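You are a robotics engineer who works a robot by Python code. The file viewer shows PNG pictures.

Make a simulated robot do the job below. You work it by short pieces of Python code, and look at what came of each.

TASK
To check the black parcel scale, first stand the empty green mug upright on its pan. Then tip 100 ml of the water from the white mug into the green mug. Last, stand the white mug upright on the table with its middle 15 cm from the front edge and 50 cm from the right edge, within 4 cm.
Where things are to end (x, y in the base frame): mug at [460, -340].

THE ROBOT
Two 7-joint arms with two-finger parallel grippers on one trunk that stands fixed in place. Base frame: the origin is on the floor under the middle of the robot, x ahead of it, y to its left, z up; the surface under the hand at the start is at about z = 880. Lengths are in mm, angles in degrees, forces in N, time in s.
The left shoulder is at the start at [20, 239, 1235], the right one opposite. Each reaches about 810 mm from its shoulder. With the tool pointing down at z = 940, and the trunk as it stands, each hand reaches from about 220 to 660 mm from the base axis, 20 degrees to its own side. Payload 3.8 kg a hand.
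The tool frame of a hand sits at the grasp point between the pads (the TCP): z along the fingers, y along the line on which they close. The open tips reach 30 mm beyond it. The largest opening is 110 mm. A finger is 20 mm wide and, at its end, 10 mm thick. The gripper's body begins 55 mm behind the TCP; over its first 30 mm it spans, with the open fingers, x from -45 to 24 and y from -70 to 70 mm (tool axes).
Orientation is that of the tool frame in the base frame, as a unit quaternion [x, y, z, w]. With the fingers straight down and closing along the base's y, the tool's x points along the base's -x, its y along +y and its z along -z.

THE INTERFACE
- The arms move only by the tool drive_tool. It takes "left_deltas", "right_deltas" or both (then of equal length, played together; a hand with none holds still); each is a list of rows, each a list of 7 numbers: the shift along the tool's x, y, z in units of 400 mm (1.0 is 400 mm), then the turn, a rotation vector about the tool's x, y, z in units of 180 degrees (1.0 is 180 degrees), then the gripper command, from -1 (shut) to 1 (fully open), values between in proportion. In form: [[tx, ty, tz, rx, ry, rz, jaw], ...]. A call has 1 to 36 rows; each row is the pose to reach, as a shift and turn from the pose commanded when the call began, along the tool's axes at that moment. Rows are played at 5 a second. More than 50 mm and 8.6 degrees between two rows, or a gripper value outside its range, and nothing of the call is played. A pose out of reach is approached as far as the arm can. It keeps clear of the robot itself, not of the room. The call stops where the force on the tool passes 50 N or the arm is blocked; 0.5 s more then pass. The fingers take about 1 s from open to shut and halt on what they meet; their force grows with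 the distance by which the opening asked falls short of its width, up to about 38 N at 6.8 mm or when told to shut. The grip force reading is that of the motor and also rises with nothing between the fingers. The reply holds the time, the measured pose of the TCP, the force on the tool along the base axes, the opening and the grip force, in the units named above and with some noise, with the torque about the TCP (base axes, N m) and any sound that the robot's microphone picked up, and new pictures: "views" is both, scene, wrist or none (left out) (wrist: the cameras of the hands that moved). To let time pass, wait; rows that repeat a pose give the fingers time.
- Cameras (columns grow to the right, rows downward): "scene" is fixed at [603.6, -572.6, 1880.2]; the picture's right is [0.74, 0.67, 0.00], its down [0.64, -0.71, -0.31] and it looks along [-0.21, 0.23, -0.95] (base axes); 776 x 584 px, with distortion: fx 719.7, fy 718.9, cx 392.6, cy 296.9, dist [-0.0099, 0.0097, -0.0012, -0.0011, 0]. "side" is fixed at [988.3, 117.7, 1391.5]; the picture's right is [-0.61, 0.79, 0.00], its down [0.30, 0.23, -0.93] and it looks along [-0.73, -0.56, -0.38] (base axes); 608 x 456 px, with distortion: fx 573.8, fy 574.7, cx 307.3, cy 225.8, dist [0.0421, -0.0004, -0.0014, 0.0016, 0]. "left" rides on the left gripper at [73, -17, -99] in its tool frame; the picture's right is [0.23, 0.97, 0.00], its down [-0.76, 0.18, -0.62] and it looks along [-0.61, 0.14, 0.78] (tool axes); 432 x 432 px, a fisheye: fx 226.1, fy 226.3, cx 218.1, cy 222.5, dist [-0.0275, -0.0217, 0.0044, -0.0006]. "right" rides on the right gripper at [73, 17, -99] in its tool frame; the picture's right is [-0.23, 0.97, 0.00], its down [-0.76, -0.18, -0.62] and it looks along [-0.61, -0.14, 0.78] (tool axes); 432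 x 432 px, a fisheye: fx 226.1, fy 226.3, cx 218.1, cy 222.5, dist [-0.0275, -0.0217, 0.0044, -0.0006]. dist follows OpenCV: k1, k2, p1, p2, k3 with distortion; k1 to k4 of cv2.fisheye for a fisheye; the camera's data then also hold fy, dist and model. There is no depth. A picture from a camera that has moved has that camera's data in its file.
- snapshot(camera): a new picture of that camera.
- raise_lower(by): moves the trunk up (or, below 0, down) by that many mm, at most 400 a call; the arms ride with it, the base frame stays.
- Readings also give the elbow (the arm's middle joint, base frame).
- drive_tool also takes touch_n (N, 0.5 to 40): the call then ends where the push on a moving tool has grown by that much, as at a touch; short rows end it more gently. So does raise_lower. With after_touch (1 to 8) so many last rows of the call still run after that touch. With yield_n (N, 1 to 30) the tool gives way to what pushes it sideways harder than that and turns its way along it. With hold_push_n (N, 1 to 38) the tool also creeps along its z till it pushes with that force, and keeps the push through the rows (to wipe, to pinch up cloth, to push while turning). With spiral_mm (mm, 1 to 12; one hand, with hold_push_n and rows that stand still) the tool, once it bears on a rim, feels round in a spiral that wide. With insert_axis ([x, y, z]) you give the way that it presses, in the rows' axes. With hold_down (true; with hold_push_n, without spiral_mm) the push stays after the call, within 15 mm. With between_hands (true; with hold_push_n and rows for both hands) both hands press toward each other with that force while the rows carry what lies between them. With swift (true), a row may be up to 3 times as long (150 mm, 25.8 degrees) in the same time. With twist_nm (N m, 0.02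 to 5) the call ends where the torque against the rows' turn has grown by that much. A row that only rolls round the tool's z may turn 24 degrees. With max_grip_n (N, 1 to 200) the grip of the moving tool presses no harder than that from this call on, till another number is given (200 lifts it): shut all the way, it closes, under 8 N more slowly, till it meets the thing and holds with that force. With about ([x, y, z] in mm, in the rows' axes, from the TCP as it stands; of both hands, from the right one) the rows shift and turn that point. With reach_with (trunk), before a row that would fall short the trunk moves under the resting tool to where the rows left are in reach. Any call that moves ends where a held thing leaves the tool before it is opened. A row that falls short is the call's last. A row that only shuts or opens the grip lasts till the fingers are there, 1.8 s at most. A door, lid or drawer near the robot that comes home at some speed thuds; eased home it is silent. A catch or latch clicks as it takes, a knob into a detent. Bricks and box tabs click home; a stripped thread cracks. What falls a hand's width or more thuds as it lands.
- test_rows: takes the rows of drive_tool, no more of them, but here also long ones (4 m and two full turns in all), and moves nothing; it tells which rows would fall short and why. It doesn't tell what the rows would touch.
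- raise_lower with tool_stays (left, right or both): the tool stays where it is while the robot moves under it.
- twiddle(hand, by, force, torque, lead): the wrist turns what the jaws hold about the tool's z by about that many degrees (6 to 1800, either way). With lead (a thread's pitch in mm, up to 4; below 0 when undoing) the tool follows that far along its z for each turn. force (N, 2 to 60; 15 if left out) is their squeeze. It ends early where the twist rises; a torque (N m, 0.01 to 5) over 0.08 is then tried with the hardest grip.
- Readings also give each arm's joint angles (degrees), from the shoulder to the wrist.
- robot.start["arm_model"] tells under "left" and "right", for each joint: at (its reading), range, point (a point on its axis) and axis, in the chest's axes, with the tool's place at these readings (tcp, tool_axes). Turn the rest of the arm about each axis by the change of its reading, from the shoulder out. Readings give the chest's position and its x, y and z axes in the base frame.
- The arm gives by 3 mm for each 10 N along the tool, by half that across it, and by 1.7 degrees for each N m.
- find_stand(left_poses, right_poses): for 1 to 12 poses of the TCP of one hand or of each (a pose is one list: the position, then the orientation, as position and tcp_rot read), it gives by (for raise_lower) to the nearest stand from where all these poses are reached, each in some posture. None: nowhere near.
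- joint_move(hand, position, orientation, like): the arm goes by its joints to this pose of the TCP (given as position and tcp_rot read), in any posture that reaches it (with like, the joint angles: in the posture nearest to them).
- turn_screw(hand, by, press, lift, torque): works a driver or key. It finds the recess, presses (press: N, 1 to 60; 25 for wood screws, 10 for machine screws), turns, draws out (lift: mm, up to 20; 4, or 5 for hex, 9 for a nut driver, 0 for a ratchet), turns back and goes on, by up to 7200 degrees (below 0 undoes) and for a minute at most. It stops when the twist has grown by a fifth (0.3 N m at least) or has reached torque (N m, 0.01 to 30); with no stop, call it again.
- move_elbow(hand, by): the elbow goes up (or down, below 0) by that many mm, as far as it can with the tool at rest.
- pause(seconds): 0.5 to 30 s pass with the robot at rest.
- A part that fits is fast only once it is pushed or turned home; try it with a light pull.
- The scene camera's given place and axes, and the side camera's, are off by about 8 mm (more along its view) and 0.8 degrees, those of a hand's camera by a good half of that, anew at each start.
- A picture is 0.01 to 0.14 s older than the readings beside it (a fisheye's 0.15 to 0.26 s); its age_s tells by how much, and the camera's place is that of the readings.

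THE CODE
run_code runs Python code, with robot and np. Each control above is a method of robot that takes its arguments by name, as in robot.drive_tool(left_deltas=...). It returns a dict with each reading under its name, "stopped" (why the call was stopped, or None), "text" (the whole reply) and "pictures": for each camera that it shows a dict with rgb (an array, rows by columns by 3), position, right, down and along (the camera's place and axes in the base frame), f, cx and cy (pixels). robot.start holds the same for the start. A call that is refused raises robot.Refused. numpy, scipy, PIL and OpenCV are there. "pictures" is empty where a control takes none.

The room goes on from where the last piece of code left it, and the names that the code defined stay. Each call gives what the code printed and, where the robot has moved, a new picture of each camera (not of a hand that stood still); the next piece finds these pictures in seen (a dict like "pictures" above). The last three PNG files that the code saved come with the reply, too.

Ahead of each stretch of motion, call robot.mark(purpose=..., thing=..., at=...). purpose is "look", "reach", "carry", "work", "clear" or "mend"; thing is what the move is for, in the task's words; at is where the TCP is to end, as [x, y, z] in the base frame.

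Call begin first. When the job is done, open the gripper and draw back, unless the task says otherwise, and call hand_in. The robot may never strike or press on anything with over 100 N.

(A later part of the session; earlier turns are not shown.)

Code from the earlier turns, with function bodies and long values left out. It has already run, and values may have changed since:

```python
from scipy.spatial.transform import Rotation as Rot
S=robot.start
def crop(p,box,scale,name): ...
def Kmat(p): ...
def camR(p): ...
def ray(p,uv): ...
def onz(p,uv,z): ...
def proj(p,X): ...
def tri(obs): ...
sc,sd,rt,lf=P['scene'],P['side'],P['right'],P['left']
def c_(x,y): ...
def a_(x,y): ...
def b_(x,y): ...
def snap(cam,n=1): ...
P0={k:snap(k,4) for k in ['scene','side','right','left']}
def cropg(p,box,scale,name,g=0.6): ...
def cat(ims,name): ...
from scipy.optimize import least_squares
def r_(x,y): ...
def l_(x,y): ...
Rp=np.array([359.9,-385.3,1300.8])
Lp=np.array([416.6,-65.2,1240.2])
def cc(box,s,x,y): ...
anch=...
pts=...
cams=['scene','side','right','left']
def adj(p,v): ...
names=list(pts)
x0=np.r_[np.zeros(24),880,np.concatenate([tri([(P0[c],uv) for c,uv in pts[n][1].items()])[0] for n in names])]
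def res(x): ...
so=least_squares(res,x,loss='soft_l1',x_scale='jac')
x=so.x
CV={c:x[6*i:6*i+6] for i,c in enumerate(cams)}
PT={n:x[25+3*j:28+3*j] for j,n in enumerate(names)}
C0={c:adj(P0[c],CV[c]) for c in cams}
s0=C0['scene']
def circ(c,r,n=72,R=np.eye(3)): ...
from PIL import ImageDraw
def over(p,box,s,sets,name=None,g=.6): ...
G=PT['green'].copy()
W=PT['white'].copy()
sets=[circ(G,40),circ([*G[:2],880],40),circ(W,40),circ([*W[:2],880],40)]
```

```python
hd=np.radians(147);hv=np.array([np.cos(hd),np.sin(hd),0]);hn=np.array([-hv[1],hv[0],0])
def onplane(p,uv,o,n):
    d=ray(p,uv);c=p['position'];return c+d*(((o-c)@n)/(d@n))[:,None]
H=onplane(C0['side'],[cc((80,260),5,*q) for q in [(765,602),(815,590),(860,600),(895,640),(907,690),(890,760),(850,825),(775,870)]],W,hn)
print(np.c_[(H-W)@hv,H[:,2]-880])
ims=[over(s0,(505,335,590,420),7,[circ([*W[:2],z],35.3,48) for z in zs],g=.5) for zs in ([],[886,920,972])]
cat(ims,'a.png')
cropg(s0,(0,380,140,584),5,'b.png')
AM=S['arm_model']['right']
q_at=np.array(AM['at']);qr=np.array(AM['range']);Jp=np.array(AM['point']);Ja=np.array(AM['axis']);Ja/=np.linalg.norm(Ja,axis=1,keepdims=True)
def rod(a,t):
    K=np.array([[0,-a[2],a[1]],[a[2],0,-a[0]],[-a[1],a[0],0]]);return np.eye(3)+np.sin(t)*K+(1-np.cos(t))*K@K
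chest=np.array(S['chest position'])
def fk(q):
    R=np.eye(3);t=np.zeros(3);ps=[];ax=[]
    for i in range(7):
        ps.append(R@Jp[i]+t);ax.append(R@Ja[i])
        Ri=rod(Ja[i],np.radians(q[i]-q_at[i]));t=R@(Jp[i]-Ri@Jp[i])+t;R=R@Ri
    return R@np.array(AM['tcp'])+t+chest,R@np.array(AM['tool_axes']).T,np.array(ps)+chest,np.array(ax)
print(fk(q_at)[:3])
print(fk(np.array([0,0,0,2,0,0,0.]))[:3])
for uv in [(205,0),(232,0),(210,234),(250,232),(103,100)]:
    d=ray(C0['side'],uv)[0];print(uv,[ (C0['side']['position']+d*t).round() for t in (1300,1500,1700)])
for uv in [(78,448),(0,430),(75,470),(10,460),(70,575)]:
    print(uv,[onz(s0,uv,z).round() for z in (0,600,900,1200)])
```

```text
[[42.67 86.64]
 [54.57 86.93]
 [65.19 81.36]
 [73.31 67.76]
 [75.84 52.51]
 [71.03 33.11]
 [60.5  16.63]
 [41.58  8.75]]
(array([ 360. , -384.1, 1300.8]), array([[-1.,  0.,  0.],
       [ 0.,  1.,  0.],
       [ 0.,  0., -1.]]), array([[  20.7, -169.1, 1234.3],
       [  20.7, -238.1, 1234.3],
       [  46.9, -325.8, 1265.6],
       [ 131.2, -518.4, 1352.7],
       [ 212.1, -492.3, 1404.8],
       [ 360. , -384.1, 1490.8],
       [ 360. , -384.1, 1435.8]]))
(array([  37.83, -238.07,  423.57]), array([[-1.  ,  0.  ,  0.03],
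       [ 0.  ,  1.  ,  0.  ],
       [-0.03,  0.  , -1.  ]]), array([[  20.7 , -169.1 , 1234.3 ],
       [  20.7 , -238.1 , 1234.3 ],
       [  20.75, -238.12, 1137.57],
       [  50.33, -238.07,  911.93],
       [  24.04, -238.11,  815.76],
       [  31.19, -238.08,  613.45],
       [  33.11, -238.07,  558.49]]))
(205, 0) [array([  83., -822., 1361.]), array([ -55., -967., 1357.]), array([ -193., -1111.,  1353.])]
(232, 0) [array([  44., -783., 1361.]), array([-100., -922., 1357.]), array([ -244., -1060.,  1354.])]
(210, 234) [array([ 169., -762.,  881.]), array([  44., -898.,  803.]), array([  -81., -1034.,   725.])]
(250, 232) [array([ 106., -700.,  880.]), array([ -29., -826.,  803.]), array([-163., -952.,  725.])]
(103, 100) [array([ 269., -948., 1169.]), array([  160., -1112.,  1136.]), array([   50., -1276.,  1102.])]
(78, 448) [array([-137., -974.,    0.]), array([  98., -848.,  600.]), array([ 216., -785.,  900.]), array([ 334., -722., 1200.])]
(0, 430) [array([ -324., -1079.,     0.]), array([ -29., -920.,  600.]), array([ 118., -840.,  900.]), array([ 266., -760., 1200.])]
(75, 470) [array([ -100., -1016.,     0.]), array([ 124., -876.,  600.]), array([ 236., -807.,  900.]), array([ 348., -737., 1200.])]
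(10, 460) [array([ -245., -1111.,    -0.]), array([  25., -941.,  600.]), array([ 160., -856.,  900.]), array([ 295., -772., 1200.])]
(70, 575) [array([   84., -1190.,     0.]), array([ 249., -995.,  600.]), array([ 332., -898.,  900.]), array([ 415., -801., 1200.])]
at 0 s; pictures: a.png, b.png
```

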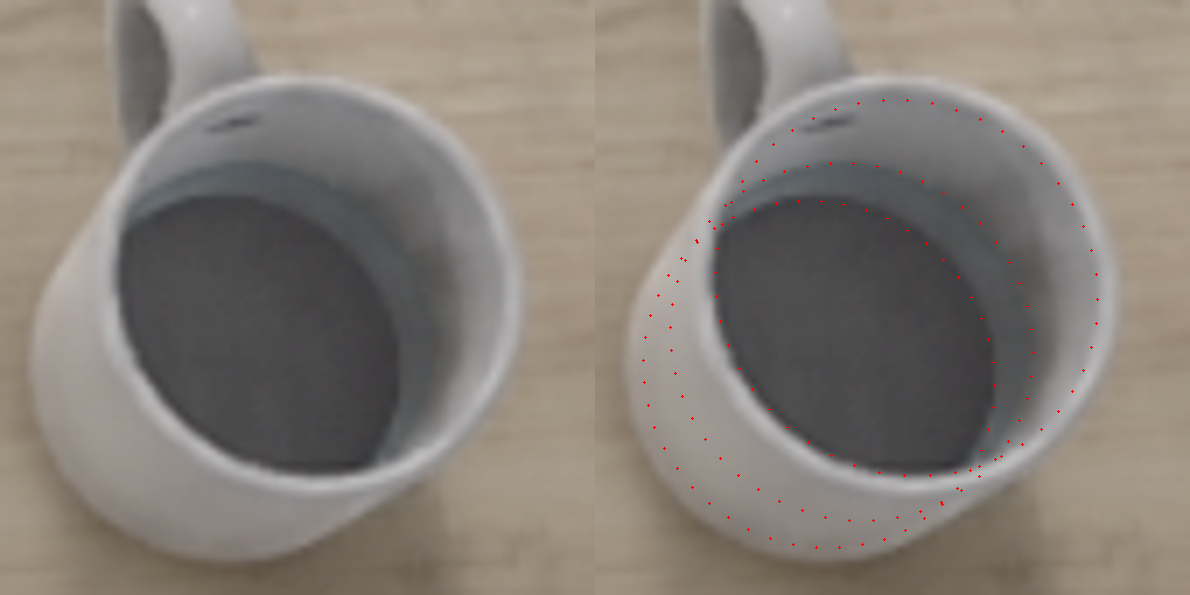

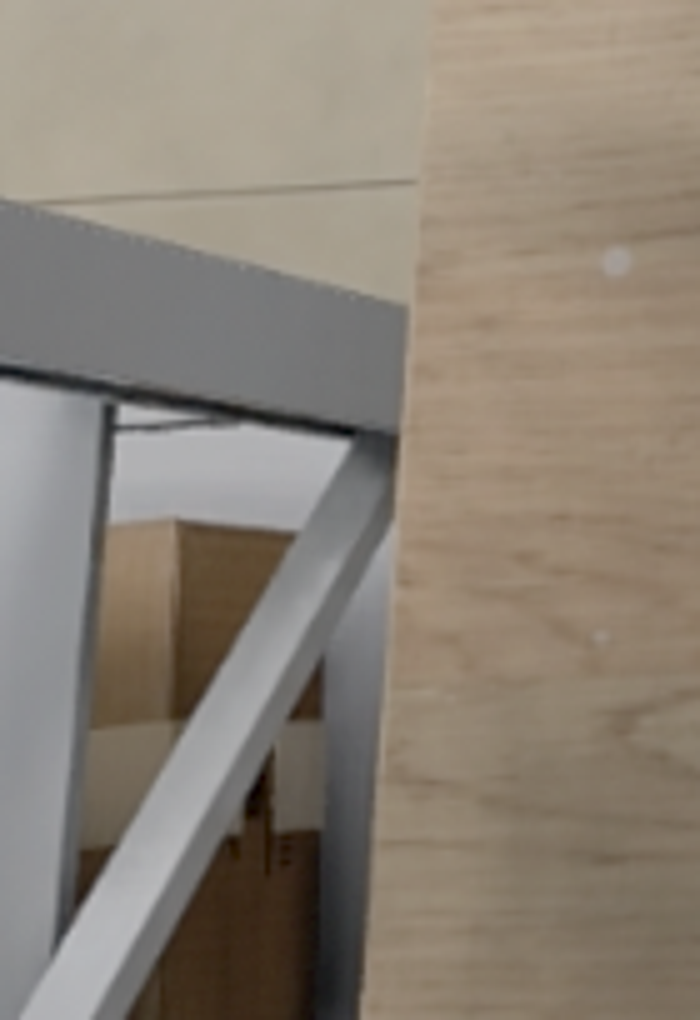

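```python
def Rz(a): return Rot.from_euler('z',a,degrees=True).as_matrix()
def toolR(az,pitch):
    p=np.radians(pitch)
    z=np.array([np.cos(p),0,-np.sin(p)]);y=np.array([0,1.,0]);return Rz(az)@np.stack([np.cross(y,z),y,z],1)
def uvec(a): return np.array([np.cos(np.radians(a)),np.sin(np.radians(a)),0])
qmid=qr.mean(1);qh=(qr[:,1]-qr[:,0])/2
def ik(pos,R,q0,it=25,ns=0.03):
    q=q0.copy()
    for k in range(it):
        p,Rc,ps,ax=fk(q)
        e=np.r_[(pos-p)/300,Rot.from_matrix(R@Rc.T).as_rotvec()]
        J=np.r_[np.cross(ax,p-ps).T/300,ax.T]
        Ji=J.T@np.linalg.inv(J@J.T+1e-4*np.eye(6))
        g=-((q-qmid)/qh)**7*ns*(k<it-5)
        dq=Ji@e+(np.eye(7)-Ji@J)@g
        dq*=min(1,.3/max(np.abs(dq).max(),1e-9))
        q=np.clip(q+np.degrees(dq),qr[:,0],qr[:,1])
    p,Rc,ps,ax=fk(q)
    return q,np.linalg.norm(pos-p)+np.degrees(Rot.from_matrix(R@Rc.T).magnitude())*3
def interp(a,b,n):
    rv=Rot.from_matrix(b[1]@a[1].T).as_rotvec()
    return [(a[0]+(b[0]-a[0])*s,Rot.from_rotvec(rv*s).as_matrix()@a[1]) for s in np.arange(1,n+1)/n]
def track(poses,q,it=12):
    Q=[];E=[]
    for p,R in poses:
        q,e=ik(p,R,q,it);Q.append(q);E.append(e)
    return np.array(Q),np.array(E)
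DISP=np.array([[258,-523,898],[297,-483,898],[311,-496,898],[271,-536,898],[285,-509,898.]])
def sdbox(X,lo,hi):
    d=np.maximum(np.array(lo)-X,X-np.array(hi));return np.linalg.norm(np.maximum(d,0),axis=1)+np.minimum(d.max(1),0)
def sdcap(X,a,b,r):
    a=np.array(a,float);b=np.array(b,float);t=np.clip((X-a)@(b-a)/((b-a)@(b-a)),0,1);return np.linalg.norm(X-a-t[:,None]*(b-a),axis=1)-r
def sdhand(X,p,R,w=79):
    T=(X-p)@R;Ta=T.copy();Ta[:,1]=abs(Ta[:,1])
    return np.min([sdbox(T,[-26,-72,-115],[26,72,-55]),sdbox(T,[-55,-22,-105],[-20,22,-55]),sdcap(T,[30,17,-110],[78,17,-108],24),sdcap(T,[0,0,-140],[0,0,-190],46),sdbox(Ta,[-10,w/2,-55],[10,w/2+16,30])],0)
def sdarm(X,q):
    ps=fk(q)[2];return np.minimum(sdcap(X,ps[3],ps[5],50),sdcap(X,ps[1],ps[3],60))
def sdmug(X,b,M):
    T=(X-b)@M;d=np.c_[np.hypot(T[:,0],T[:,1])-39.5,np.abs(T[:,2]-46.2)-46.2]
    return np.linalg.norm(np.maximum(d,0),axis=1)+np.minimum(d.max(1),0)
LOS=np.concatenate([d+(s0['position']-d)*np.linspace(.03,.65,50)[:,None] for d in DISP])
Wb=np.array([*W[:2],880.]);GT=np.array([360,-584,897.])
def wgrasp(az,pitch,h=54,beyond=11):
    R=toolR(az,pitch);return Wb+[0,0,h]-R[:,2]*beyond,R
def pourpose(gr,az,beta,pdir,tilt,lip):
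    M=Rot.from_rotvec(uvec(pdir+90)*np.radians(tilt)).as_matrix()@Rz(pdir-az-beta)
    b=lip-M@(uvec(az+beta)*38.5+[0,0,92.5])
    return b+M@(gr[0]-Wb),M@gr[1],b,M
import time
t0=time.time()
az=-33;gr=wgrasp(az,45)
Q,E=track(interp((Rp,toolR(0,90)),gr,15),q_at);qg=Q[-1];print(qg,E.max(),fk(qg)[2][3])
out=[]
for beta in (-90,-60,-30,0,30,60,90):
  for haz in range(-135,91,15):
    pdir=haz+beta
    ps=[pourpose(gr,az,beta,pdir,t,GT+[0,0,92.5+28]-uvec(pdir)*12) for t in (50,60,70,82)]
    path=interp(gr,ps[0][:2],6)+[p[:2] for p in ps[1:]]
    Q,E=track(path,qg,9)
    if E[-4:].max()>2: continue
    vis=min(min(sdhand(LOS,*p[:2]).min(),sdarm(LOS,q).min(),sdmug(LOS,*p[2:]).min()) for p,q in zip(ps[1:],Q[-3:]))
    mar=np.minimum(Q[-4:]-qr[:,0],qr[:,1]-Q[-4:]).min()
    if vis>-5: print(beta,haz,pdir,'vis',round(vis),'margin',round(mar),'travel',round(np.abs(np.diff(np.r_[[qg],Q],axis=0)).sum()),Q[-4].round(),Q[-1].round())
print(time.time()-t0)
```

```text
[  87.2    34.03 -115.01   79.83 -138.04   63.91  -77.63] 3.6030579296488797e-13 [ 301.91 -396.31 1208.05]
2.6130712032318115
at 0 s; pictures: none, as the robot has not moved
```

```python
for beta in (-90,-45,0,45,90):
  for haz in range(-150,91,15):
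    pdir=haz+beta
    ps=[pourpose(gr,az,beta,pdir,t,GT+[0,0,92.5+28]-uvec(pdir)*12) for t in (50,60,70,82)]
    path=interp(gr,ps[0][:2],8)+[p[:2] for p in ps[1:]]
    Q,E=track(path,qg,14)
    if E[-4:].max()>40: continue
    vis=np.min([[sdhand(LOS,*p[:2]).min(),sdarm(LOS,q).min(),sdmug(LOS,*p[2:]).min()] for p,q in zip(ps[2:],Q[-2:])],0)
    mar=np.minimum(Q[-4:]-qr[:,0],qr[:,1]-Q[-4:]).min()
    print(beta,haz,pdir,'E',round(E[-4:].max()),'vis',vis.round(),'mar',round(mar),Q[-1].round(),fk(Q[-1])[2][3].round(),fk(Q[-1])[2][5].round())
```

```text
-90 -150 -240 E 18 vis [  1. -16.  68.] mar 0 [  93.   62. -126.   86. -148.  115.   36.] [ 196. -510. 1227.] [ 441. -439. 1070.]
-90 -135 -225 E 0 vis [-2.  0. 65.] mar 1 [  90.   68. -119.   98. -163.  113.   30.] [ 163. -528. 1219.] [ 400. -423. 1070.]
-90 -120 -210 E 38 vis [-14.  16.  60.] mar 0 [ 103.   72. -136.  108. -164.  104.   31.] [ 142. -538. 1240.] [ 357. -417. 1070.]
-90 -45 -135 E 0 vis [-23.  60.  15.] mar 0 [ 129.  124. -140.  113. -153.   -0.  -58.] [ -95. -515. 1113.] [ 199. -544. 1070.]
-90 -30 -120 E 0 vis [-10.  75.   1.] mar 28 [  70.  107. -107.  106. -123.  -34.  -73.] [ -44. -555. 1249.] [ 194. -587. 1070.]
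-90 -15 -105 E 6 vis [ -6.  93. -17.] mar 0 [ 152.  134. -136.   95.  -51.   56. -170.] [ -59. -484. 1039.] [ 201. -630. 1070.]
-90 0 -90 E 25 vis [ -7. 109. -33.] mar 0 [ 168.  137. -135.   84.  -58.   84. -170.] [  -3. -475. 1015.] [ 218. -669. 1070.]
-45 -150 -195 E 0 vis [-37.  -3.  49.] mar 14 [  85.   92.  -97.  116. -150.   74.   31.] [  39. -561. 1229.] [ 317. -468. 1170.]
-45 -135 -180 E 0 vis [-24.  14.  39.] mar 14 [  85.   98.  -98.  118. -150.   59.   20.] [   7. -562. 1231.] [ 289. -484. 1170.]
-45 -120 -165 E 0 vis [-26.  20.  33.] mar 20 [  88.  103. -100.  119. -144.   44.    5.] [ -23. -559. 1231.] [ 265. -505. 1170.]
-45 -105 -150 E 0 vis [-26.  29.  26.] mar 28 [  90.  107. -102.  116. -126.   31.  -22.] [ -44. -555. 1228.] [ 248. -533. 1170.]
-45 -90 -135 E 0 vis [-25.  40.  15.] mar 30 [  91.  109. -103.  112.  -89.   26.  -67.] [ -55. -553. 1226.] [ 239. -563. 1170.]
-45 -75 -120 E 0 vis [-21.  52.   1.] mar 29 [  98.  109. -107.  105.  -60.   36. -105.] [ -55. -552. 1215.] [ 237. -595. 1170.]
-45 -60 -105 E 0 vis [-18.  64. -17.] mar 31 [ 100.  107. -108.   98.  -46.   50. -127.] [ -42. -555. 1214.] [ 244. -627. 1170.]
-45 -45 -90 E 0 vis [-16.  76. -33.] mar 29 [ 100.  103. -109.   89.  -38.   64. -143.] [ -20. -559. 1218.] [ 260. -655. 1170.]
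-45 -30 -75 E 0 vis [-10.  84. -31.] mar 16 [  98.   97. -109.   79.  -34.   79. -156.] [  12. -562. 1223.] [ 281. -679. 1170.]
-45 -15 -60 E 0 vis [ -7.  90. -31.] mar 4 [  96.   90. -109.   69.  -34.   93. -168.] [  48. -561. 1228.] [ 309. -696. 1170.]
-45 0 -45 E 26 vis [ -6.  93. -36.] mar 0 [  97.   83. -113.   59.  -36.  106. -172.] [  89. -555. 1231.] [ 339. -705. 1170.]
0 -150 -150 E 0 vis [-19.  11.  26.] mar 32 [ 87.  97. -92.  92. -65.  56. -43.] [  10. -562. 1234.] [ 303. -617. 1211.]
0 -135 -135 E 0 vis [-25.  12.  15.] mar 31 [ 89.  95. -93.  87. -58.  65. -61.] [  23. -562. 1233.] [ 314. -630. 1211.]
0 -120 -120 E 0 vis [-20.  13.   1.] mar 31 [ 90.  92. -94.  82. -54.  75. -76.] [  40. -561. 1232.] [ 327. -641. 1211.]
0 -105 -105 E 0 vis [-23.  13. -17.] mar 30 [ 92.  89. -96.  77. -52.  84. -90.] [  58. -560. 1232.] [ 343. -647. 1211.]
0 -90 -90 E 0 vis [-17.  11. -33.] mar 21 [  93.   85.  -98.   73.  -52.   94. -103.] [  76. -557. 1233.] [ 360. -649. 1211.]
0 -75 -75 E 0 vis [-19.   9. -31.] mar 13 [  95.   82. -100.   70.  -54.  102. -116.] [  94. -553. 1235.] [ 377. -647. 1211.]
0 -60 -60 E 0 vis [-23.   6. -31.] mar 6 [  96.   79. -103.   67.  -58.  109. -129.] [ 109. -549. 1238.] [ 393. -641. 1211.]
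0 -45 -45 E 0 vis [-14.   1. -36.] mar 1 [  98.   77. -105.   67.  -64.  114. -142.] [ 121. -546. 1240.] [ 406. -630. 1211.]
0 -30 -30 E 13 vis [-18.  -4. -24.] mar 0 [ 101.   75. -110.   68.  -70.  115. -156.] [ 129. -543. 1245.] [ 417. -617. 1211.]
0 -15 -15 E 20 vis [-26. -10.  -9.] mar 0 [ 104.   74. -114.   70.  -77.  115. -170.] [ 133. -541. 1250.] [ 423. -601. 1211.]
45 -90 -45 E 27 vis [-18. -45. -36.] mar 0 [ 110.   56. -144.   59.  -61.  115. -122.] [ 212. -496. 1279.] [ 482. -563. 1170.]
45 -75 -30 E 18 vis [-21. -45. -24.] mar 0 [ 113.   59. -143.   70.  -73.  115. -128.] [ 198. -504. 1285.] [ 472. -533. 1170.]
45 -60 -15 E 19 vis [-38. -43.  -9.] mar 0 [ 115.   63. -140.   80.  -86.  115. -135.] [ 179. -516. 1284.] [ 455. -505. 1170.]
45 -45 0 E 22 vis [-44. -30.   2.] mar 0 [ 115.   68. -135.   89. -101.  115. -144.] [ 155. -530. 1273.] [ 432. -483. 1170.]
45 -30 15 E 27 vis [-38. -15.  10.] mar 0 [ 108.   75. -123.   98. -117.  115. -156.] [ 125. -544. 1251.] [ 403. -468. 1170.]
45 -15 30 E 5 vis [-29.  -2.  16.] mar 0 [ 100.   82. -112.  106. -131.  115. -169.] [  95. -553. 1235.] [ 371. -461. 1170.]
45 0 45 E 27 vis [-22.  10.  26.] mar 0 [  85.   88.  -96.  112. -141.  108. -172.] [  62. -559. 1227.] [ 339. -463. 1170.]
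90 -45 45 E 26 vis [-24.  30.  26.] mar 0 [  99.   80. -131.  114. -164.  115. -136.] [ 100. -552. 1227.] [ 320. -423. 1070.]
at 0 s; pictures: none, as the robot has not moved
```

```python
Rt0=toolR(0,90);camT=(rt['position']-Rp)@Rt0;camRt=Rt0.T@camR(rt)
def handcam(p,R):
    c=dict(rt);c['position']=p+R@camT;c['right'],c['down'],c['along']=(R@camRt).T;return adj(c,CV['right'])
def sdfing(X,p,R,w=79):
    T=(X-p)@R;T[:,1]=abs(T[:,1]);return sdbox(T,[-10,w/2,-55],[10,w/2+15,30])
def hvis(pp,az):
    c=handcam(*pp[:2]);uv=proj(c,DISP)
    L=np.concatenate([d+(c['position']-d)*np.linspace(.03,.95,60)[:,None] for d in DISP])
    hp=pp[2]+(np.array([uvec(147)*r+[0,0,z] for r,z in [(42,78),(55,80),(66,70),(70,52),(64,32),(52,18)]]))@pp[3].T
    oc=min(sdfing(L,*pp[:2]).min(),sdmug(L,*pp[2:]).min(),sdmug(L,GT,np.eye(3)).min(),min(sdcap(L,hp[i],hp[i+1],8).min() for i in range(5)))
    return uv,oc,np.linalg.norm(c['position']-DISP[-1])
for beta in (-90,-75,-60,-45,-30,-15,0):
  for haz in range(-150,0,15):
    pdir=haz+beta
    ps=[pourpose(gr,az,beta,pdir,t,GT+[0,0,92.5+28]-uvec(pdir)*12) for t in (50,60,70,82)]
    v=[hvis(p,az) for p in ps[1:]]
    if min(a[1] for a in v[1:])<0: continue
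    path=interp(gr,ps[0][:2],8)+[p[:2] for p in ps[1:]]
    Q,E=track(path,qg,14)
    mar=np.minimum(Q[-4:]-qr[:,0],qr[:,1]-Q[-4:]).min()
    print(beta,haz,pdir,'E',round(E[-4:].max()),'mar',round(mar),[(a[0][-1].round().tolist(),round(a[1]),round(a[2])) for a in v[::2]],Q[-4].round(),Q[-1].round())
```

```text
-90 -150 -240 E 18 mar 0 [([57.0, 318.0], -2, 269), ([87.0, 369.0], 3, 267)] [  89.   64. -111.   79. -135.  109.    7.] [  93.   62. -126.   86. -148.  115.   36.]
-90 -135 -225 E 0 mar 1 [([40.0, 326.0], 12, 256), ([72.0, 380.0], 17, 253)] [  89.   69. -111.   91. -144.  104.    3.] [  90.   68. -119.   98. -163.  113.   30.]
-90 -120 -210 E 38 mar 0 [([21.0, 328.0], 25, 241), ([55.0, 387.0], 29, 239)] [  89.   74. -110.  101. -152.   97.   -3.] [ 103.   72. -136.  108. -164.  104.   31.]
-90 -105 -195 E 134 mar 0 [([2.0, 323.0], 36, 225), ([35.0, 387.0], 40, 223)] [  87.   80. -109.  109. -160.   88.   -9.] [ 100.   81. -133.  117. -164.   95.   25.]
-90 -90 -180 E 209 mar 0 [([-16.0, 310.0], 45, 208), ([12.0, 377.0], 49, 207)] [  86.   87. -109.  116. -164.   75.  -15.] [  78.   91. -110.  126. -164.   83.   20.]
-90 -75 -165 E 261 mar 0 [([-33.0, 288.0], 49, 192), ([-10.0, 358.0], 51, 193)] [  83.   94. -107.  120. -164.   60.  -21.] [  87.  100. -120.  131. -164.   66.   19.]
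-90 -60 -150 E 51 mar 0 [([-43.0, 255.0], 50, 178), ([-30.0, 327.0], 52, 181)] [  93.  102. -116.  121. -164.   42.  -32.] [ 150.  139. -145.  119. -161.   22.  -65.]
-90 -45 -135 E 0 mar 0 [([-45.0, 214.0], 48, 167), ([-42.0, 287.0], 51, 174)] [  97.  108. -119.  119. -164.   22.  -51.] [ 129.  124. -140.  113. -153.   -0.  -58.]
-90 -30 -120 E 0 mar 28 [([-33.0, 171.0], 44, 162), ([-43.0, 244.0], 48, 171)] [  71.  108.  -99.  114. -136.   -0.  -81.] [  70.  107. -107.  106. -123.  -34.  -73.]
-90 -15 -105 E 6 mar 0 [([-10.0, 134.0], 39, 162), ([-32.0, 205.0], 44, 174)] [ 126.  119. -130.  107.  -63.   36. -172.] [ 152.  134. -136.   95.  -51.   56. -170.]
-75 -150 -225 E 0 mar 6 [([74.0, 317.0], 3, 281), ([100.0, 367.0], 13, 275)] [  89.   69. -106.   86. -135.  103.    9.] [  90.   72. -112.  100. -157.  109.   36.]
-75 -135 -210 E 15 mar 0 [([55.0, 319.0], 11, 268), ([81.0, 372.0], 24, 262)] [  89.   74. -105.   97. -141.   97.    2.] [  89.   78. -112.  109. -164.  100.   31.]
-75 -120 -195 E 71 mar 0 [([36.0, 315.0], 19, 253), ([60.0, 370.0], 31, 249)] [  88.   79. -105.  105. -147.   89.   -5.] [  86.   86. -110.  117. -164.   88.   26.]
-75 -105 -180 E 116 mar 0 [([18.0, 304.0], 27, 238), ([38.0, 361.0], 35, 235)] [  87.   85. -104.  113. -152.   78.  -12.] [  79.   93. -104.  123. -164.   73.   23.]
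-75 -90 -165 E 143 mar 0 [([2.0, 285.0], 35, 223), ([17.0, 343.0], 38, 223)] [  86.   92. -103.  118. -155.   65.  -21.] [  93.  102. -118.  126. -164.   54.   17.]
-75 -75 -150 E 30 mar 0 [([-9.0, 259.0], 42, 209), ([1.0, 317.0], 42, 212)] [  85.   98. -104.  121. -155.   50.  -33.] [ 135.  123. -141.  121. -164.   30.  -32.]
-75 -60 -135 E 0 mar 10 [([-13.0, 226.0], 43, 198), ([-9.0, 285.0], 44, 206)] [  86.  104. -104.  120. -146.   34.  -51.] [ 110.  116. -126.  116. -154.    6.  -35.]
-75 -45 -120 E 0 mar 19 [([-6.0, 191.0], 39, 191), ([-9.0, 250.0], 42, 203)] [  82.  108. -102.  117. -118.   20.  -88.] [ 119.  119. -128.  108.  -45.   21. -151.]
-75 -30 -105 E 0 mar 4 [([11.0, 159.0], 34, 189), ([0.0, 218.0], 38, 204)] [  90.  110. -107.  112.  -68.   24. -148.] [ 121.  116. -129.   99.  -31.   42. -168.]
-75 -15 -90 E 3 mar 0 [([36.0, 135.0], 28, 192), ([17.0, 193.0], 33, 210)] [ 107.  112. -117.  104.  -54.   43. -172.] [ 136.  115. -136.   88.  -34.   64. -171.]
-60 -150 -210 E 0 mar 7 [([90.0, 311.0], -2, 290), ([110.0, 359.0], 14, 282)] [  89.   74. -100.   92. -131.   95.    7.] [  86.   82. -103.  111. -157.   94.   36.]
-60 -135 -195 E 0 mar 1 [([71.0, 307.0], 3, 278), ([89.0, 357.0], 18, 271)] [  89.   78. -100.  100. -135.   89.   -1.] [  84.   89. -102.  117. -163.   81.   29.]
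-60 -120 -180 E 18 mar 0 [([53.0, 297.0], 10, 265), ([68.0, 348.0], 22, 260)] [  89.   84. -100.  108. -138.   80.  -10.] [  83.   96. -102.  121. -164.   65.   23.]
-60 -105 -165 E 21 mar 0 [([37.0, 282.0], 18, 251), ([49.0, 332.0], 24, 250)] [  88.   89. -100.  114. -139.   70.  -20.] [  89.  102. -108.  122. -164.   47.   13.]
-60 -90 -150 E 0 mar 5 [([26.0, 260.0], 26, 238), ([34.0, 309.0], 25, 241)] [  88.   95. -101.  117. -137.   59.  -34.] [  95.  108. -112.  120. -159.   28.   -6.]
-60 -75 -135 E 0 mar 25 [([21.0, 233.0], 33, 227), ([26.0, 282.0], 27, 235)] [  89.  101. -101.  119. -130.   47.  -52.] [  87.  110. -106.  115. -118.   11.  -52.]
-60 -60 -120 E 0 mar 26 [([25.0, 203.0], 32, 219), ([25.0, 252.0], 31, 231)] [  89.  105. -102.  118. -114.   38.  -79.] [ 102.  113. -114.  108.  -52.   24. -126.]
-60 -45 -105 E 0 mar 24 [([37.0, 175.0], 27, 214), ([33.0, 225.0], 31, 232)] [  91.  108. -103.  114.  -89.   36. -115.] [ 106.  111. -116.  100.  -36.   42. -148.]
-60 -30 -90 E 0 mar 10 [([57.0, 151.0], 22, 214), ([48.0, 202.0], 25, 235)] [  95.  109. -105.  109.  -68.   43. -146.] [ 106.  106. -118.   89.  -29.   60. -162.]
-60 -15 -75 E 3 mar 0 [([82.0, 136.0], 15, 218), ([68.0, 186.0], 20, 242)] [  99.  108. -108.  101.  -56.   56. -168.] [ 106.   99. -120.   78.  -24.   77. -172.]
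-45 -135 -180 E 0 mar 14 [([88.0, 292.0], -4, 287), ([99.0, 337.0], 10, 282)] [  89.   82.  -97.  101. -125.   81.   -7.] [  85.   98.  -98.  118. -150.   59.   20.]
-45 -120 -165 E 0 mar 20 [([73.0, 278.0], 3, 275), ([82.0, 322.0], 10, 273)] [  90.   87.  -97.  107. -125.   74.  -19.] [  88.  103. -100.  119. -144.   44.    5.]
-45 -105 -150 E 0 mar 28 [([61.0, 259.0], 11, 263), ([68.0, 302.0], 10, 266)] [  90.   91.  -98.  112. -123.   66.  -33.] [  90.  107. -102.  116. -126.   31.  -22.]
-45 -90 -135 E 0 mar 30 [([55.0, 236.0], 20, 252), ([61.0, 278.0], 10, 260)] [  91.   96.  -99.  114. -117.   58.  -50.] [  91.  109. -103.  112.  -89.   26.  -67.]
-45 -75 -120 E 0 mar 29 [([57.0, 210.0], 26, 243), ([60.0, 252.0], 16, 256)] [  92.  101. -100.  115. -108.   53.  -71.] [  98.  109. -107.  105.  -60.   36. -105.]
-45 -60 -105 E 0 mar 31 [([66.0, 184.0], 21, 237), ([67.0, 228.0], 21, 255)] [  93.  104. -101.  113.  -94.   50.  -96.] [ 100.  107. -108.   98.  -46.   50. -127.]
-45 -45 -90 E 0 mar 29 [([82.0, 162.0], 15, 234), ([80.0, 207.0], 18, 257)] [  95.  106. -102.  110.  -81.   53. -122.] [ 100.  103. -109.   89.  -38.   64. -143.]
-45 -30 -75 E 0 mar 16 [([104.0, 145.0], 9, 235), ([99.0, 191.0], 12, 261)] [  97.  106. -103.  105.  -70.   60. -144.] [  98.   97. -109.   79.  -34.   79. -156.]
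-45 -15 -60 E 0 mar 4 [([129.0, 136.0], -3, 239), ([120.0, 181.0], 5, 267)] [  99.  104. -104.   99.  -63.   69. -164.] [  96.   90. -109.   69.  -34.   93. -168.]
-30 -90 -120 E 0 mar 35 [([89.0, 213.0], 12, 264), ([95.0, 251.0], 2, 278)] [  93.   95.  -98.  109. -101.   65.  -64.] [  96.  104. -102.  100.  -61.   49.  -92.]
-30 -75 -105 E 0 mar 34 [([95.0, 190.0], 14, 256), ([101.0, 228.0], 7, 275)] [ 95.  98. -99. 110. -94.  64. -83.] [  97.  102. -103.   93.  -51.   60. -111.]
-30 -60 -90 E 0 mar 35 [([109.0, 168.0], 8, 251), ([113.0, 208.0], 5, 275)] [  96.  101. -100.  109.  -86.   65. -104.] [  97.   98. -103.   86.  -46.   73. -126.]
at 0 s; pictures: none, as the robot has not moved
```

```python
from scipy.interpolate import CubicSpline
cmd=[np.array(S['right_position'],float),Rot.from_quat(S['right_tcp_rot']).as_matrix()]
def rows_for(poses,jaw):
    jw=np.broadcast_to(jaw,len(poses))
    return [[*(cmd[1].T@(p[0]-cmd[0])/400),*(Rot.from_matrix(cmd[1].T@p[1]).as_rotvec()/np.pi),float(j)] for p,j in zip(poses,jw)]
def steps(poses):
    a=[cmd]+list(poses)
    return max(np.linalg.norm(a[i+1][0]-a[i][0]) for i in range(len(poses))),max(np.degrees(Rot.from_matrix(a[i+1][1]@a[i][1].T).magnitude()) for i in range(len(poses)))
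def meas(r): return [np.array(r['right_position'],float),Rot.from_quat(r['right_tcp_rot']).as_matrix()]
def show(r):
    print('\n'.join(l for l in r['text'].split('\n') if not l.startswith('left') and not l.startswith('chest axes')))
def go(poses,jaw,**kw):
    global cmd,last
    r=robot.drive_tool(right_deltas=[[float(v) for v in row] for row in rows_for(poses,jaw)],**kw)
    m=meas(r)
    print('err',m[0]-poses[-1][0],np.degrees(Rot.from_matrix(m[1]@poses[-1][1].T).as_rotvec()),'stopped',r['stopped'])
    cmd=m if r['stopped'] else [np.array(poses[-1][0]),np.array(poses[-1][1])]
    last=r;show(r);return r
def ease(n,a=.25):
    t=(np.arange(n)+.5)/n;v=np.minimum(1,np.minimum(t,1-t)/a);v=np.sin(v*np.pi/2);return np.cumsum(v)/v.sum()
def bez(ctrl,R0,R1,n,r0=0,r1=1):
    from math import comb
    ctrl=np.array(ctrl,float);k=len(ctrl)-1;u=np.linspace(0,1,400)
    B=sum(comb(k,i)*(u**i*(1-u)**(k-i))[:,None]*ctrl[i] for i in range(k+1))
    L=np.r_[0,np.cumsum(np.linalg.norm(np.diff(B,axis=0),axis=1))];L/=L[-1]
    rv=Rot.from_matrix(R1@R0.T).as_rotvec();out=[]
    for s in ease(n):
        w=np.clip((s-r0)/(r1-r0),0,1);w=.5*w+.5*(3*w*w-2*w**3)
        out.append((np.array([np.interp(s,L,B[:,i]) for i in range(3)]),Rot.from_rotvec(rv*w).as_matrix()@R0))
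    return out
def test(poses,jaw=1):
    print(steps(poses),robot.test_rows(right_deltas=[[float(v) for v in row] for row in rows_for(poses,jaw)])['text'])
Gb=np.array([*G[:2],880.])
Rg=toolR(34,60);pg=Gb+[0,0,57]-Rg[:,2]*8
pre=pg-Rg[:,2]*85
path=bez([cmd[0],pre-Rg[:,2]*110,pre],cmd[1],Rg,13,0,.9)
test(path+interp(path[-1],(pg,Rg),4))
Q,E=track(path+interp(path[-1],(pg,Rg),4)+interp((pg,Rg),(GT+[0,0,65],toolR(-45,60)),8),q_at)
print(Q[::3].round(),E.max())
```

```text
(np.float64(35.8092349691042), np.float64(5.805706715628362)) right hand would fall short: row 5, 6, 7, 8, 9, 10, 11, 12, 13, 14, 15, 16, 17 (row 5: joint 7 at its end (1 is at the shoulder); short by 8.0 mm and 1.0 degrees; another posture of the arm reaches the last pose; with reach_with the robot looks for a place from which the rows are in reach)
[[ 140.   66. -107.   98.  -66.  115. -146.]
 [ 134.   75. -108.   97.  -76.  105. -166.]
 [ 119.   83. -104.   89.  -80.   87. -172.]
 [  96.   80.  -95.   72.  -69.   69. -172.]
 [  68.   73.  -69.   62.  -73.   67. -172.]
 [  53.   63.  -48.   56.  -84.   68. -172.]
 [  39.   74.  -45.   76.  -91.   53. -172.]
 [  33.   89.  -52.   97. -111.   44. -146.]
 [  30.   97.  -55.  110. -126.   54. -102.]] 185.0652770670004
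at 0 s; pictures: scene, side
```

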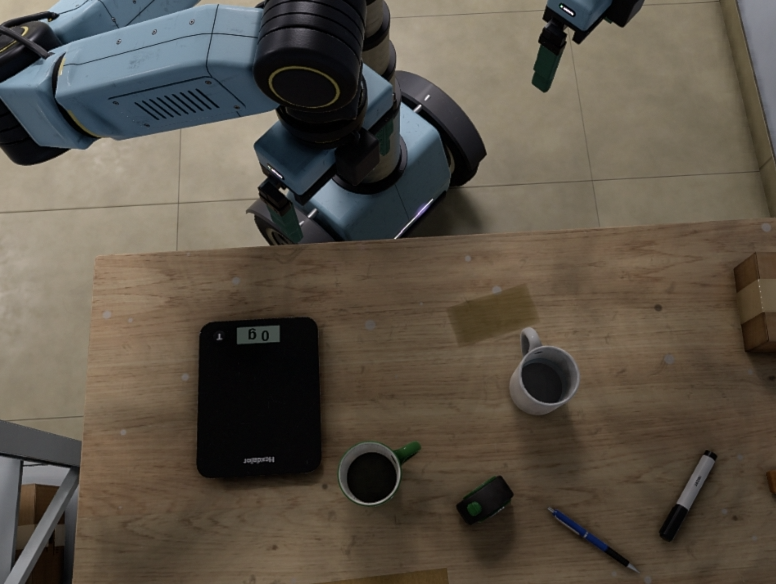

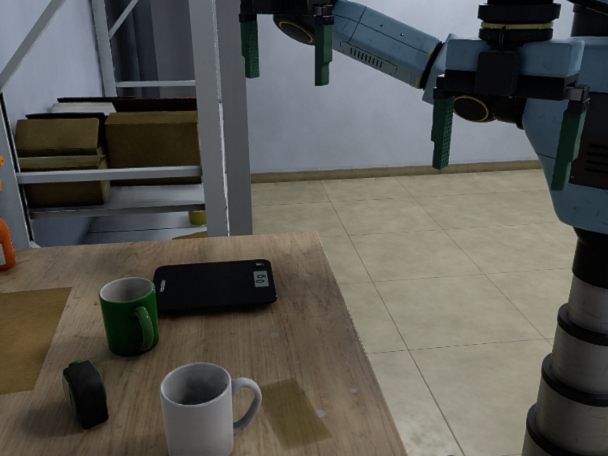

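```python
Rg=toolR(-74,62);pg=Gb+[0,0,57]-Rg[:,2]*8
pre=pg-Rg[:,2]*90
path=bez([cmd[0],pre-Rg[:,2]*90,pre],cmd[1],Rg,16,0,.95)
Rpl=toolR(-132,62);ppl=GT+[0,0,57]-Rpl[:,2]*8
full=path+interp(path[-1],(pg,Rg),3)+interp((pg,Rg),(ppl,Rpl),8)+interp((ppl,Rpl),(ppl-Rpl[:,2]*90,Rpl),3)
test(full)
Q,E=track(full,q_at)
print(Q[::3].round(),Q[-1].round(),E.max())
```

```text
(np.float64(30.00000000000004), np.float64(7.842539307156017)) every row is in reach
[[ 140.   65. -108.   99.  -65.  114. -144.]
 [ 136.   66. -111.   99.  -74.  107. -138.]
 [ 129.   66. -115.   99.  -87.   97. -120.]
 [ 119.   63. -117.   94.  -98.   89.  -98.]
 [ 108.   58. -117.   85. -106.   83.  -81.]
 [ 101.   57. -116.   79. -109.   79.  -79.]
 [  89.   53. -114.   66. -110.   68.  -84.]
 [  90.   61. -112.   75. -111.   80.  -63.]
 [  90.   68. -110.   81. -108.   89.  -46.]
 [  92.   73. -107.   85. -104.   98.  -35.]] [  98.   70. -105.   86. -102.  106.  -34.] 8.472440965487729e-13
at 0 s; pictures: scene, side
```

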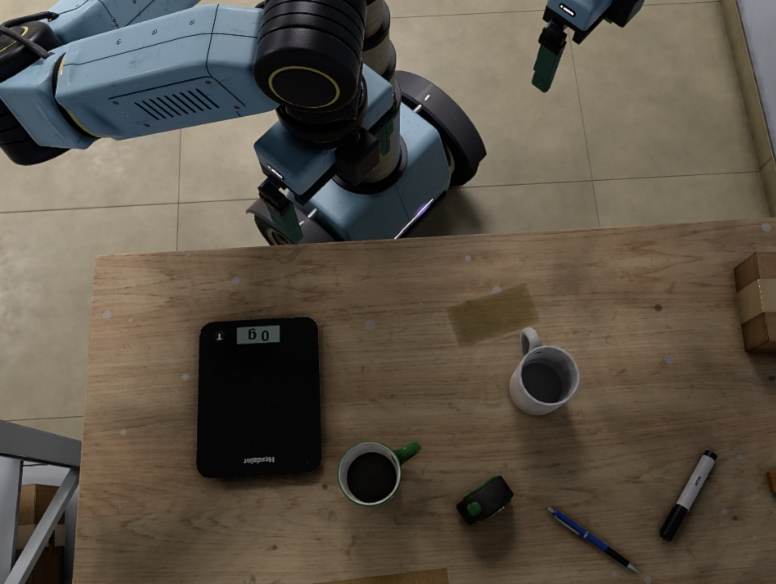

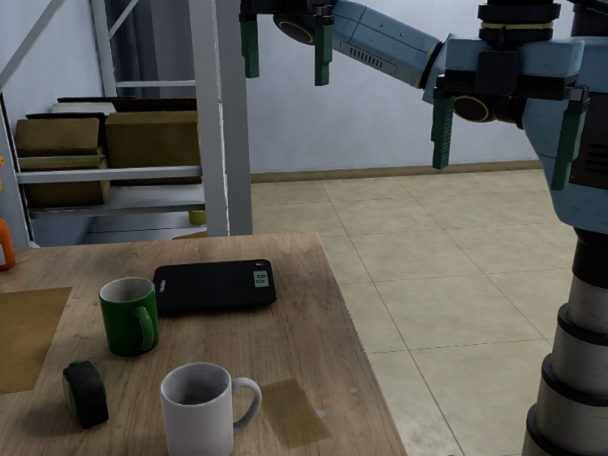

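```python
robot.mark(purpose='reach',thing='green mug',at=pg.round().tolist())
r=go(path,1)
def cam(name,n=2): return adj(snap(name,n),CV[name])
sets=[circ(G,39.5),circ([*G[:2],884],38)]
over(cam('right'),(0,0,432,432),2.2,sets,'a.png')
```

```text
err [-1.08  0.01 -1.83] [ 0.07 -0.02  0.01] stopped None
t: 3.6
right_position: [524.4, -504.7, 1021.7]
right_tcp_rot: [0.584, 0.775, -0.145, 0.193]
right_contact_force: [0.7, -1.3, -1.2]
right_torque: [-0.01, 0.0, -0.03]
right_grip_width: 109.9
right_grip_force: 0.1
right_joint angles: [106.5, 54.9, -124.4, 79.8, -105.3, 75.6, -78.0]
right_elbow: [225.2, -488.8, 1273.6]
right joints allow a turn about the tool's z of: [250.0, -90.0]
trunk travel left (down, up): [-332.0, 238.0]
chest position: [0.7, 0.7, 1234.1]
at 4 s; pictures: scene, right, side, a.png
```

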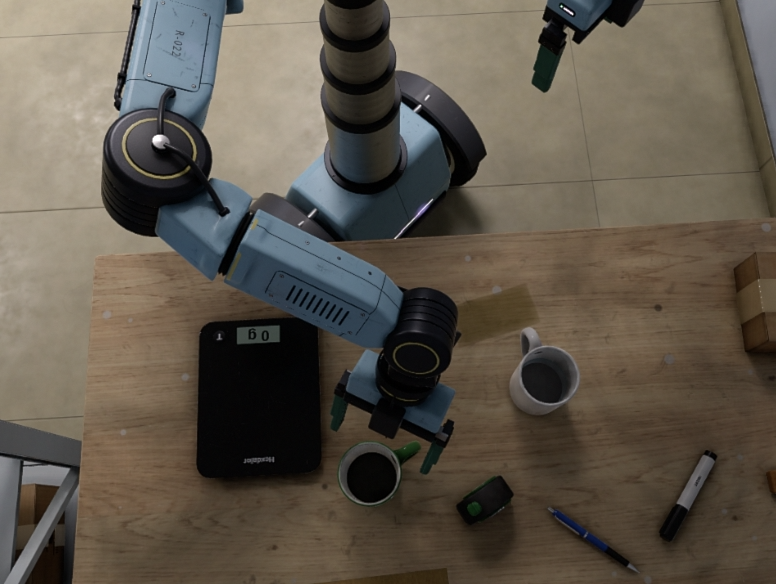

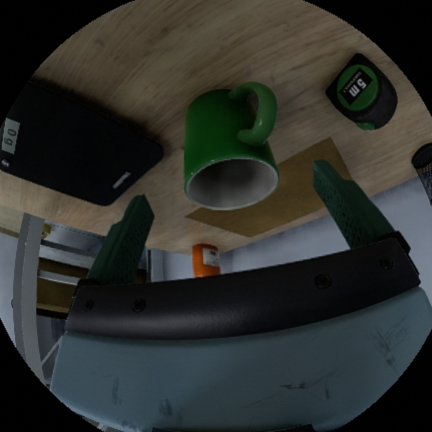

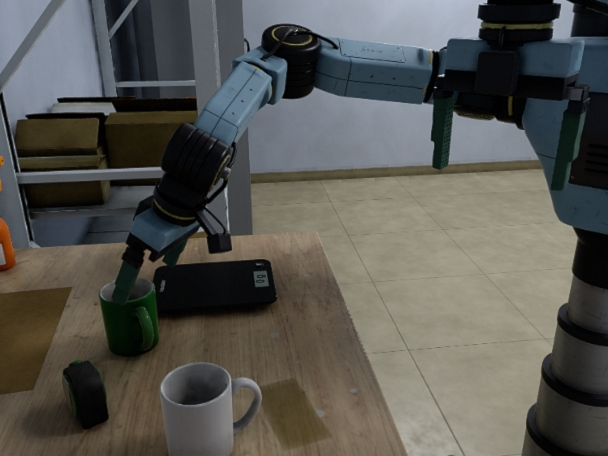

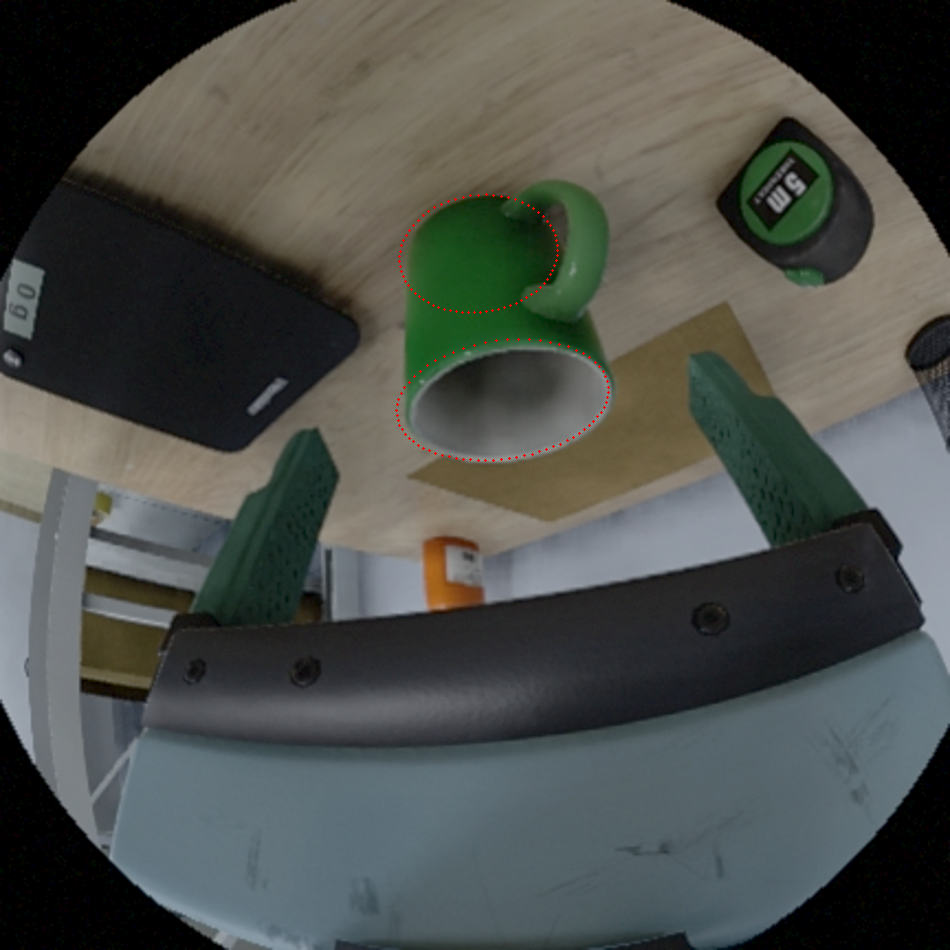

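```python
pg=pg+Rg[:,1]*1.5+[0,0,1]
path=bez([cmd[0],pg],cmd[1],Rg,6)
r=go(path+[path[-1]],[1]*6+[-1],max_grip_n=30)
cropg(snap('side'),(60,200,280,400),4,'a.png')
```

```text
err [-2.07  2.11 -2.16] [-0.11  0.11 -0.03] stopped None
t: 6.6
right_position: [536.5, -542.8, 942.9]
right_tcp_rot: [0.584, 0.775, -0.147, 0.193]
right_contact_force: [-0.9, -1.3, -0.9]
right_torque: [-0.03, -0.01, 0.0]
right_grip_width: 78.2
right_grip_force: 30.3
right_joint angles: [93.6, 52.0, -121.7, 66.1, -106.1, 65.3, -82.6]
right_elbow: [240.1, -477.5, 1230.5]
right joints allow a turn about the tool's z of: [260.0, -90.0]
trunk travel left (down, up): [-332.0, 238.0]
chest position: [1.3, 0.6, 1234.9]
at 7 s; pictures: scene, right, side, a.png
```

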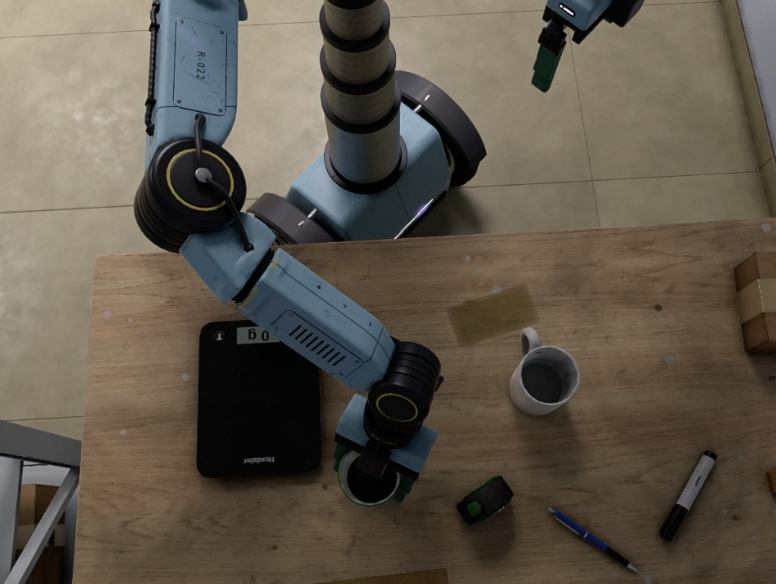

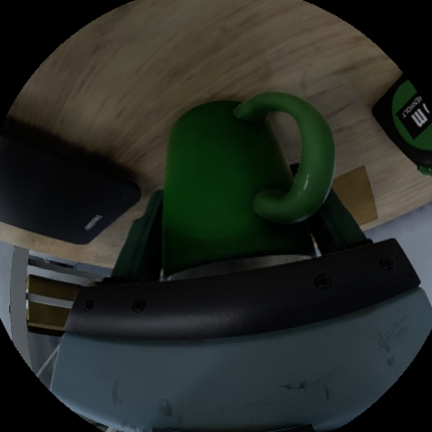

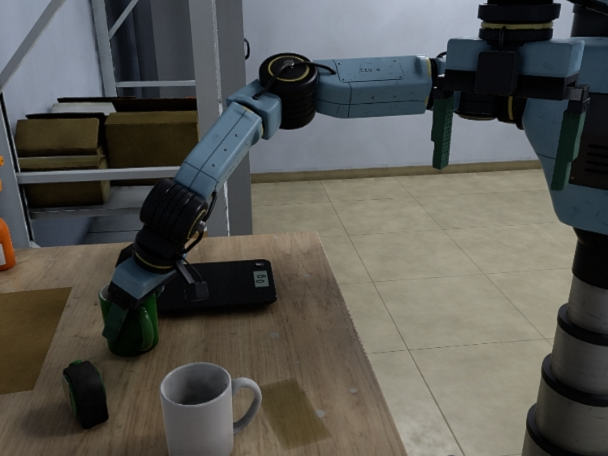

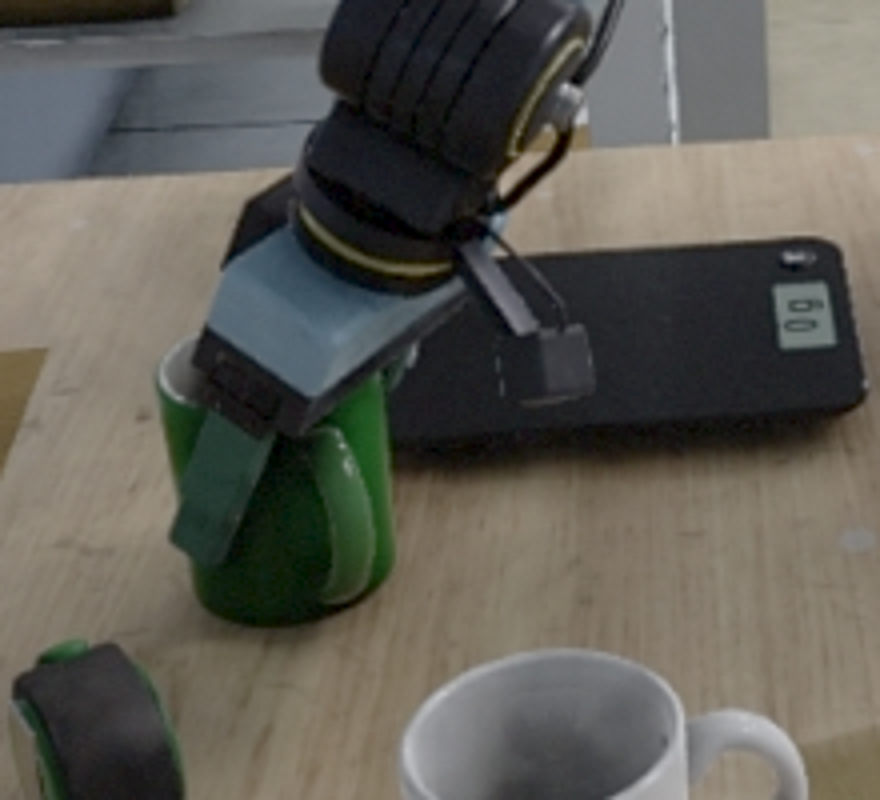

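```python
m=meas(r);relG=m[1].T@(Gb-m[0]);relG[1]=0;print(relG)
GT=np.array([360,-584,897.])
ppl=GT-Rpl@relG
robot.mark(purpose='carry',thing='green mug',at=ppl.round().tolist())
end=ppl+[0,0,10]
path=bez([cmd[0],cmd[0]+[0,0,85],end+[0,0,55],end],cmd[1],Rpl,15,.08,.92)
print(steps(path))
r=go(path+[path[-1]],-1)
m=meas(r);b=m[0]+m[1]@relG;print(b)
over(cam('side'),(130,180,330,340),5,[circ(b,37),circ(b+[0,0,92.5],39.5)],'a.png')
```

```text
[24.    0.   58.49]
(np.float64(18.542631950879706), np.float64(6.996810441290295))
err [-0.5  -0.86  0.99] [0.07 0.04 0.15] stopped None
t: 9.9
right_position: [363.7, -580.2, 970.9]
right_tcp_rot: [0.886, 0.396, -0.221, 0.098]
right_contact_force: [-0.3, -0.3, -2.8]
right_torque: [0.01, 0.03, 0.01]
right_grip_width: 78.2
right_grip_force: 29.8
right_joint angles: [101.6, 72.0, -122.8, 85.2, -100.6, 91.6, -34.2]
right_elbow: [142.3, -537.6, 1242.1]
right joints allow a turn about the tool's z of: [200.0, -130.0]
trunk travel left (down, up): [-332.0, 238.0]
chest position: [1.1, -0.3, 1234.4]
[ 359.47 -584.79  907.99]
at 10 s; pictures: scene, right, side, a.png
```

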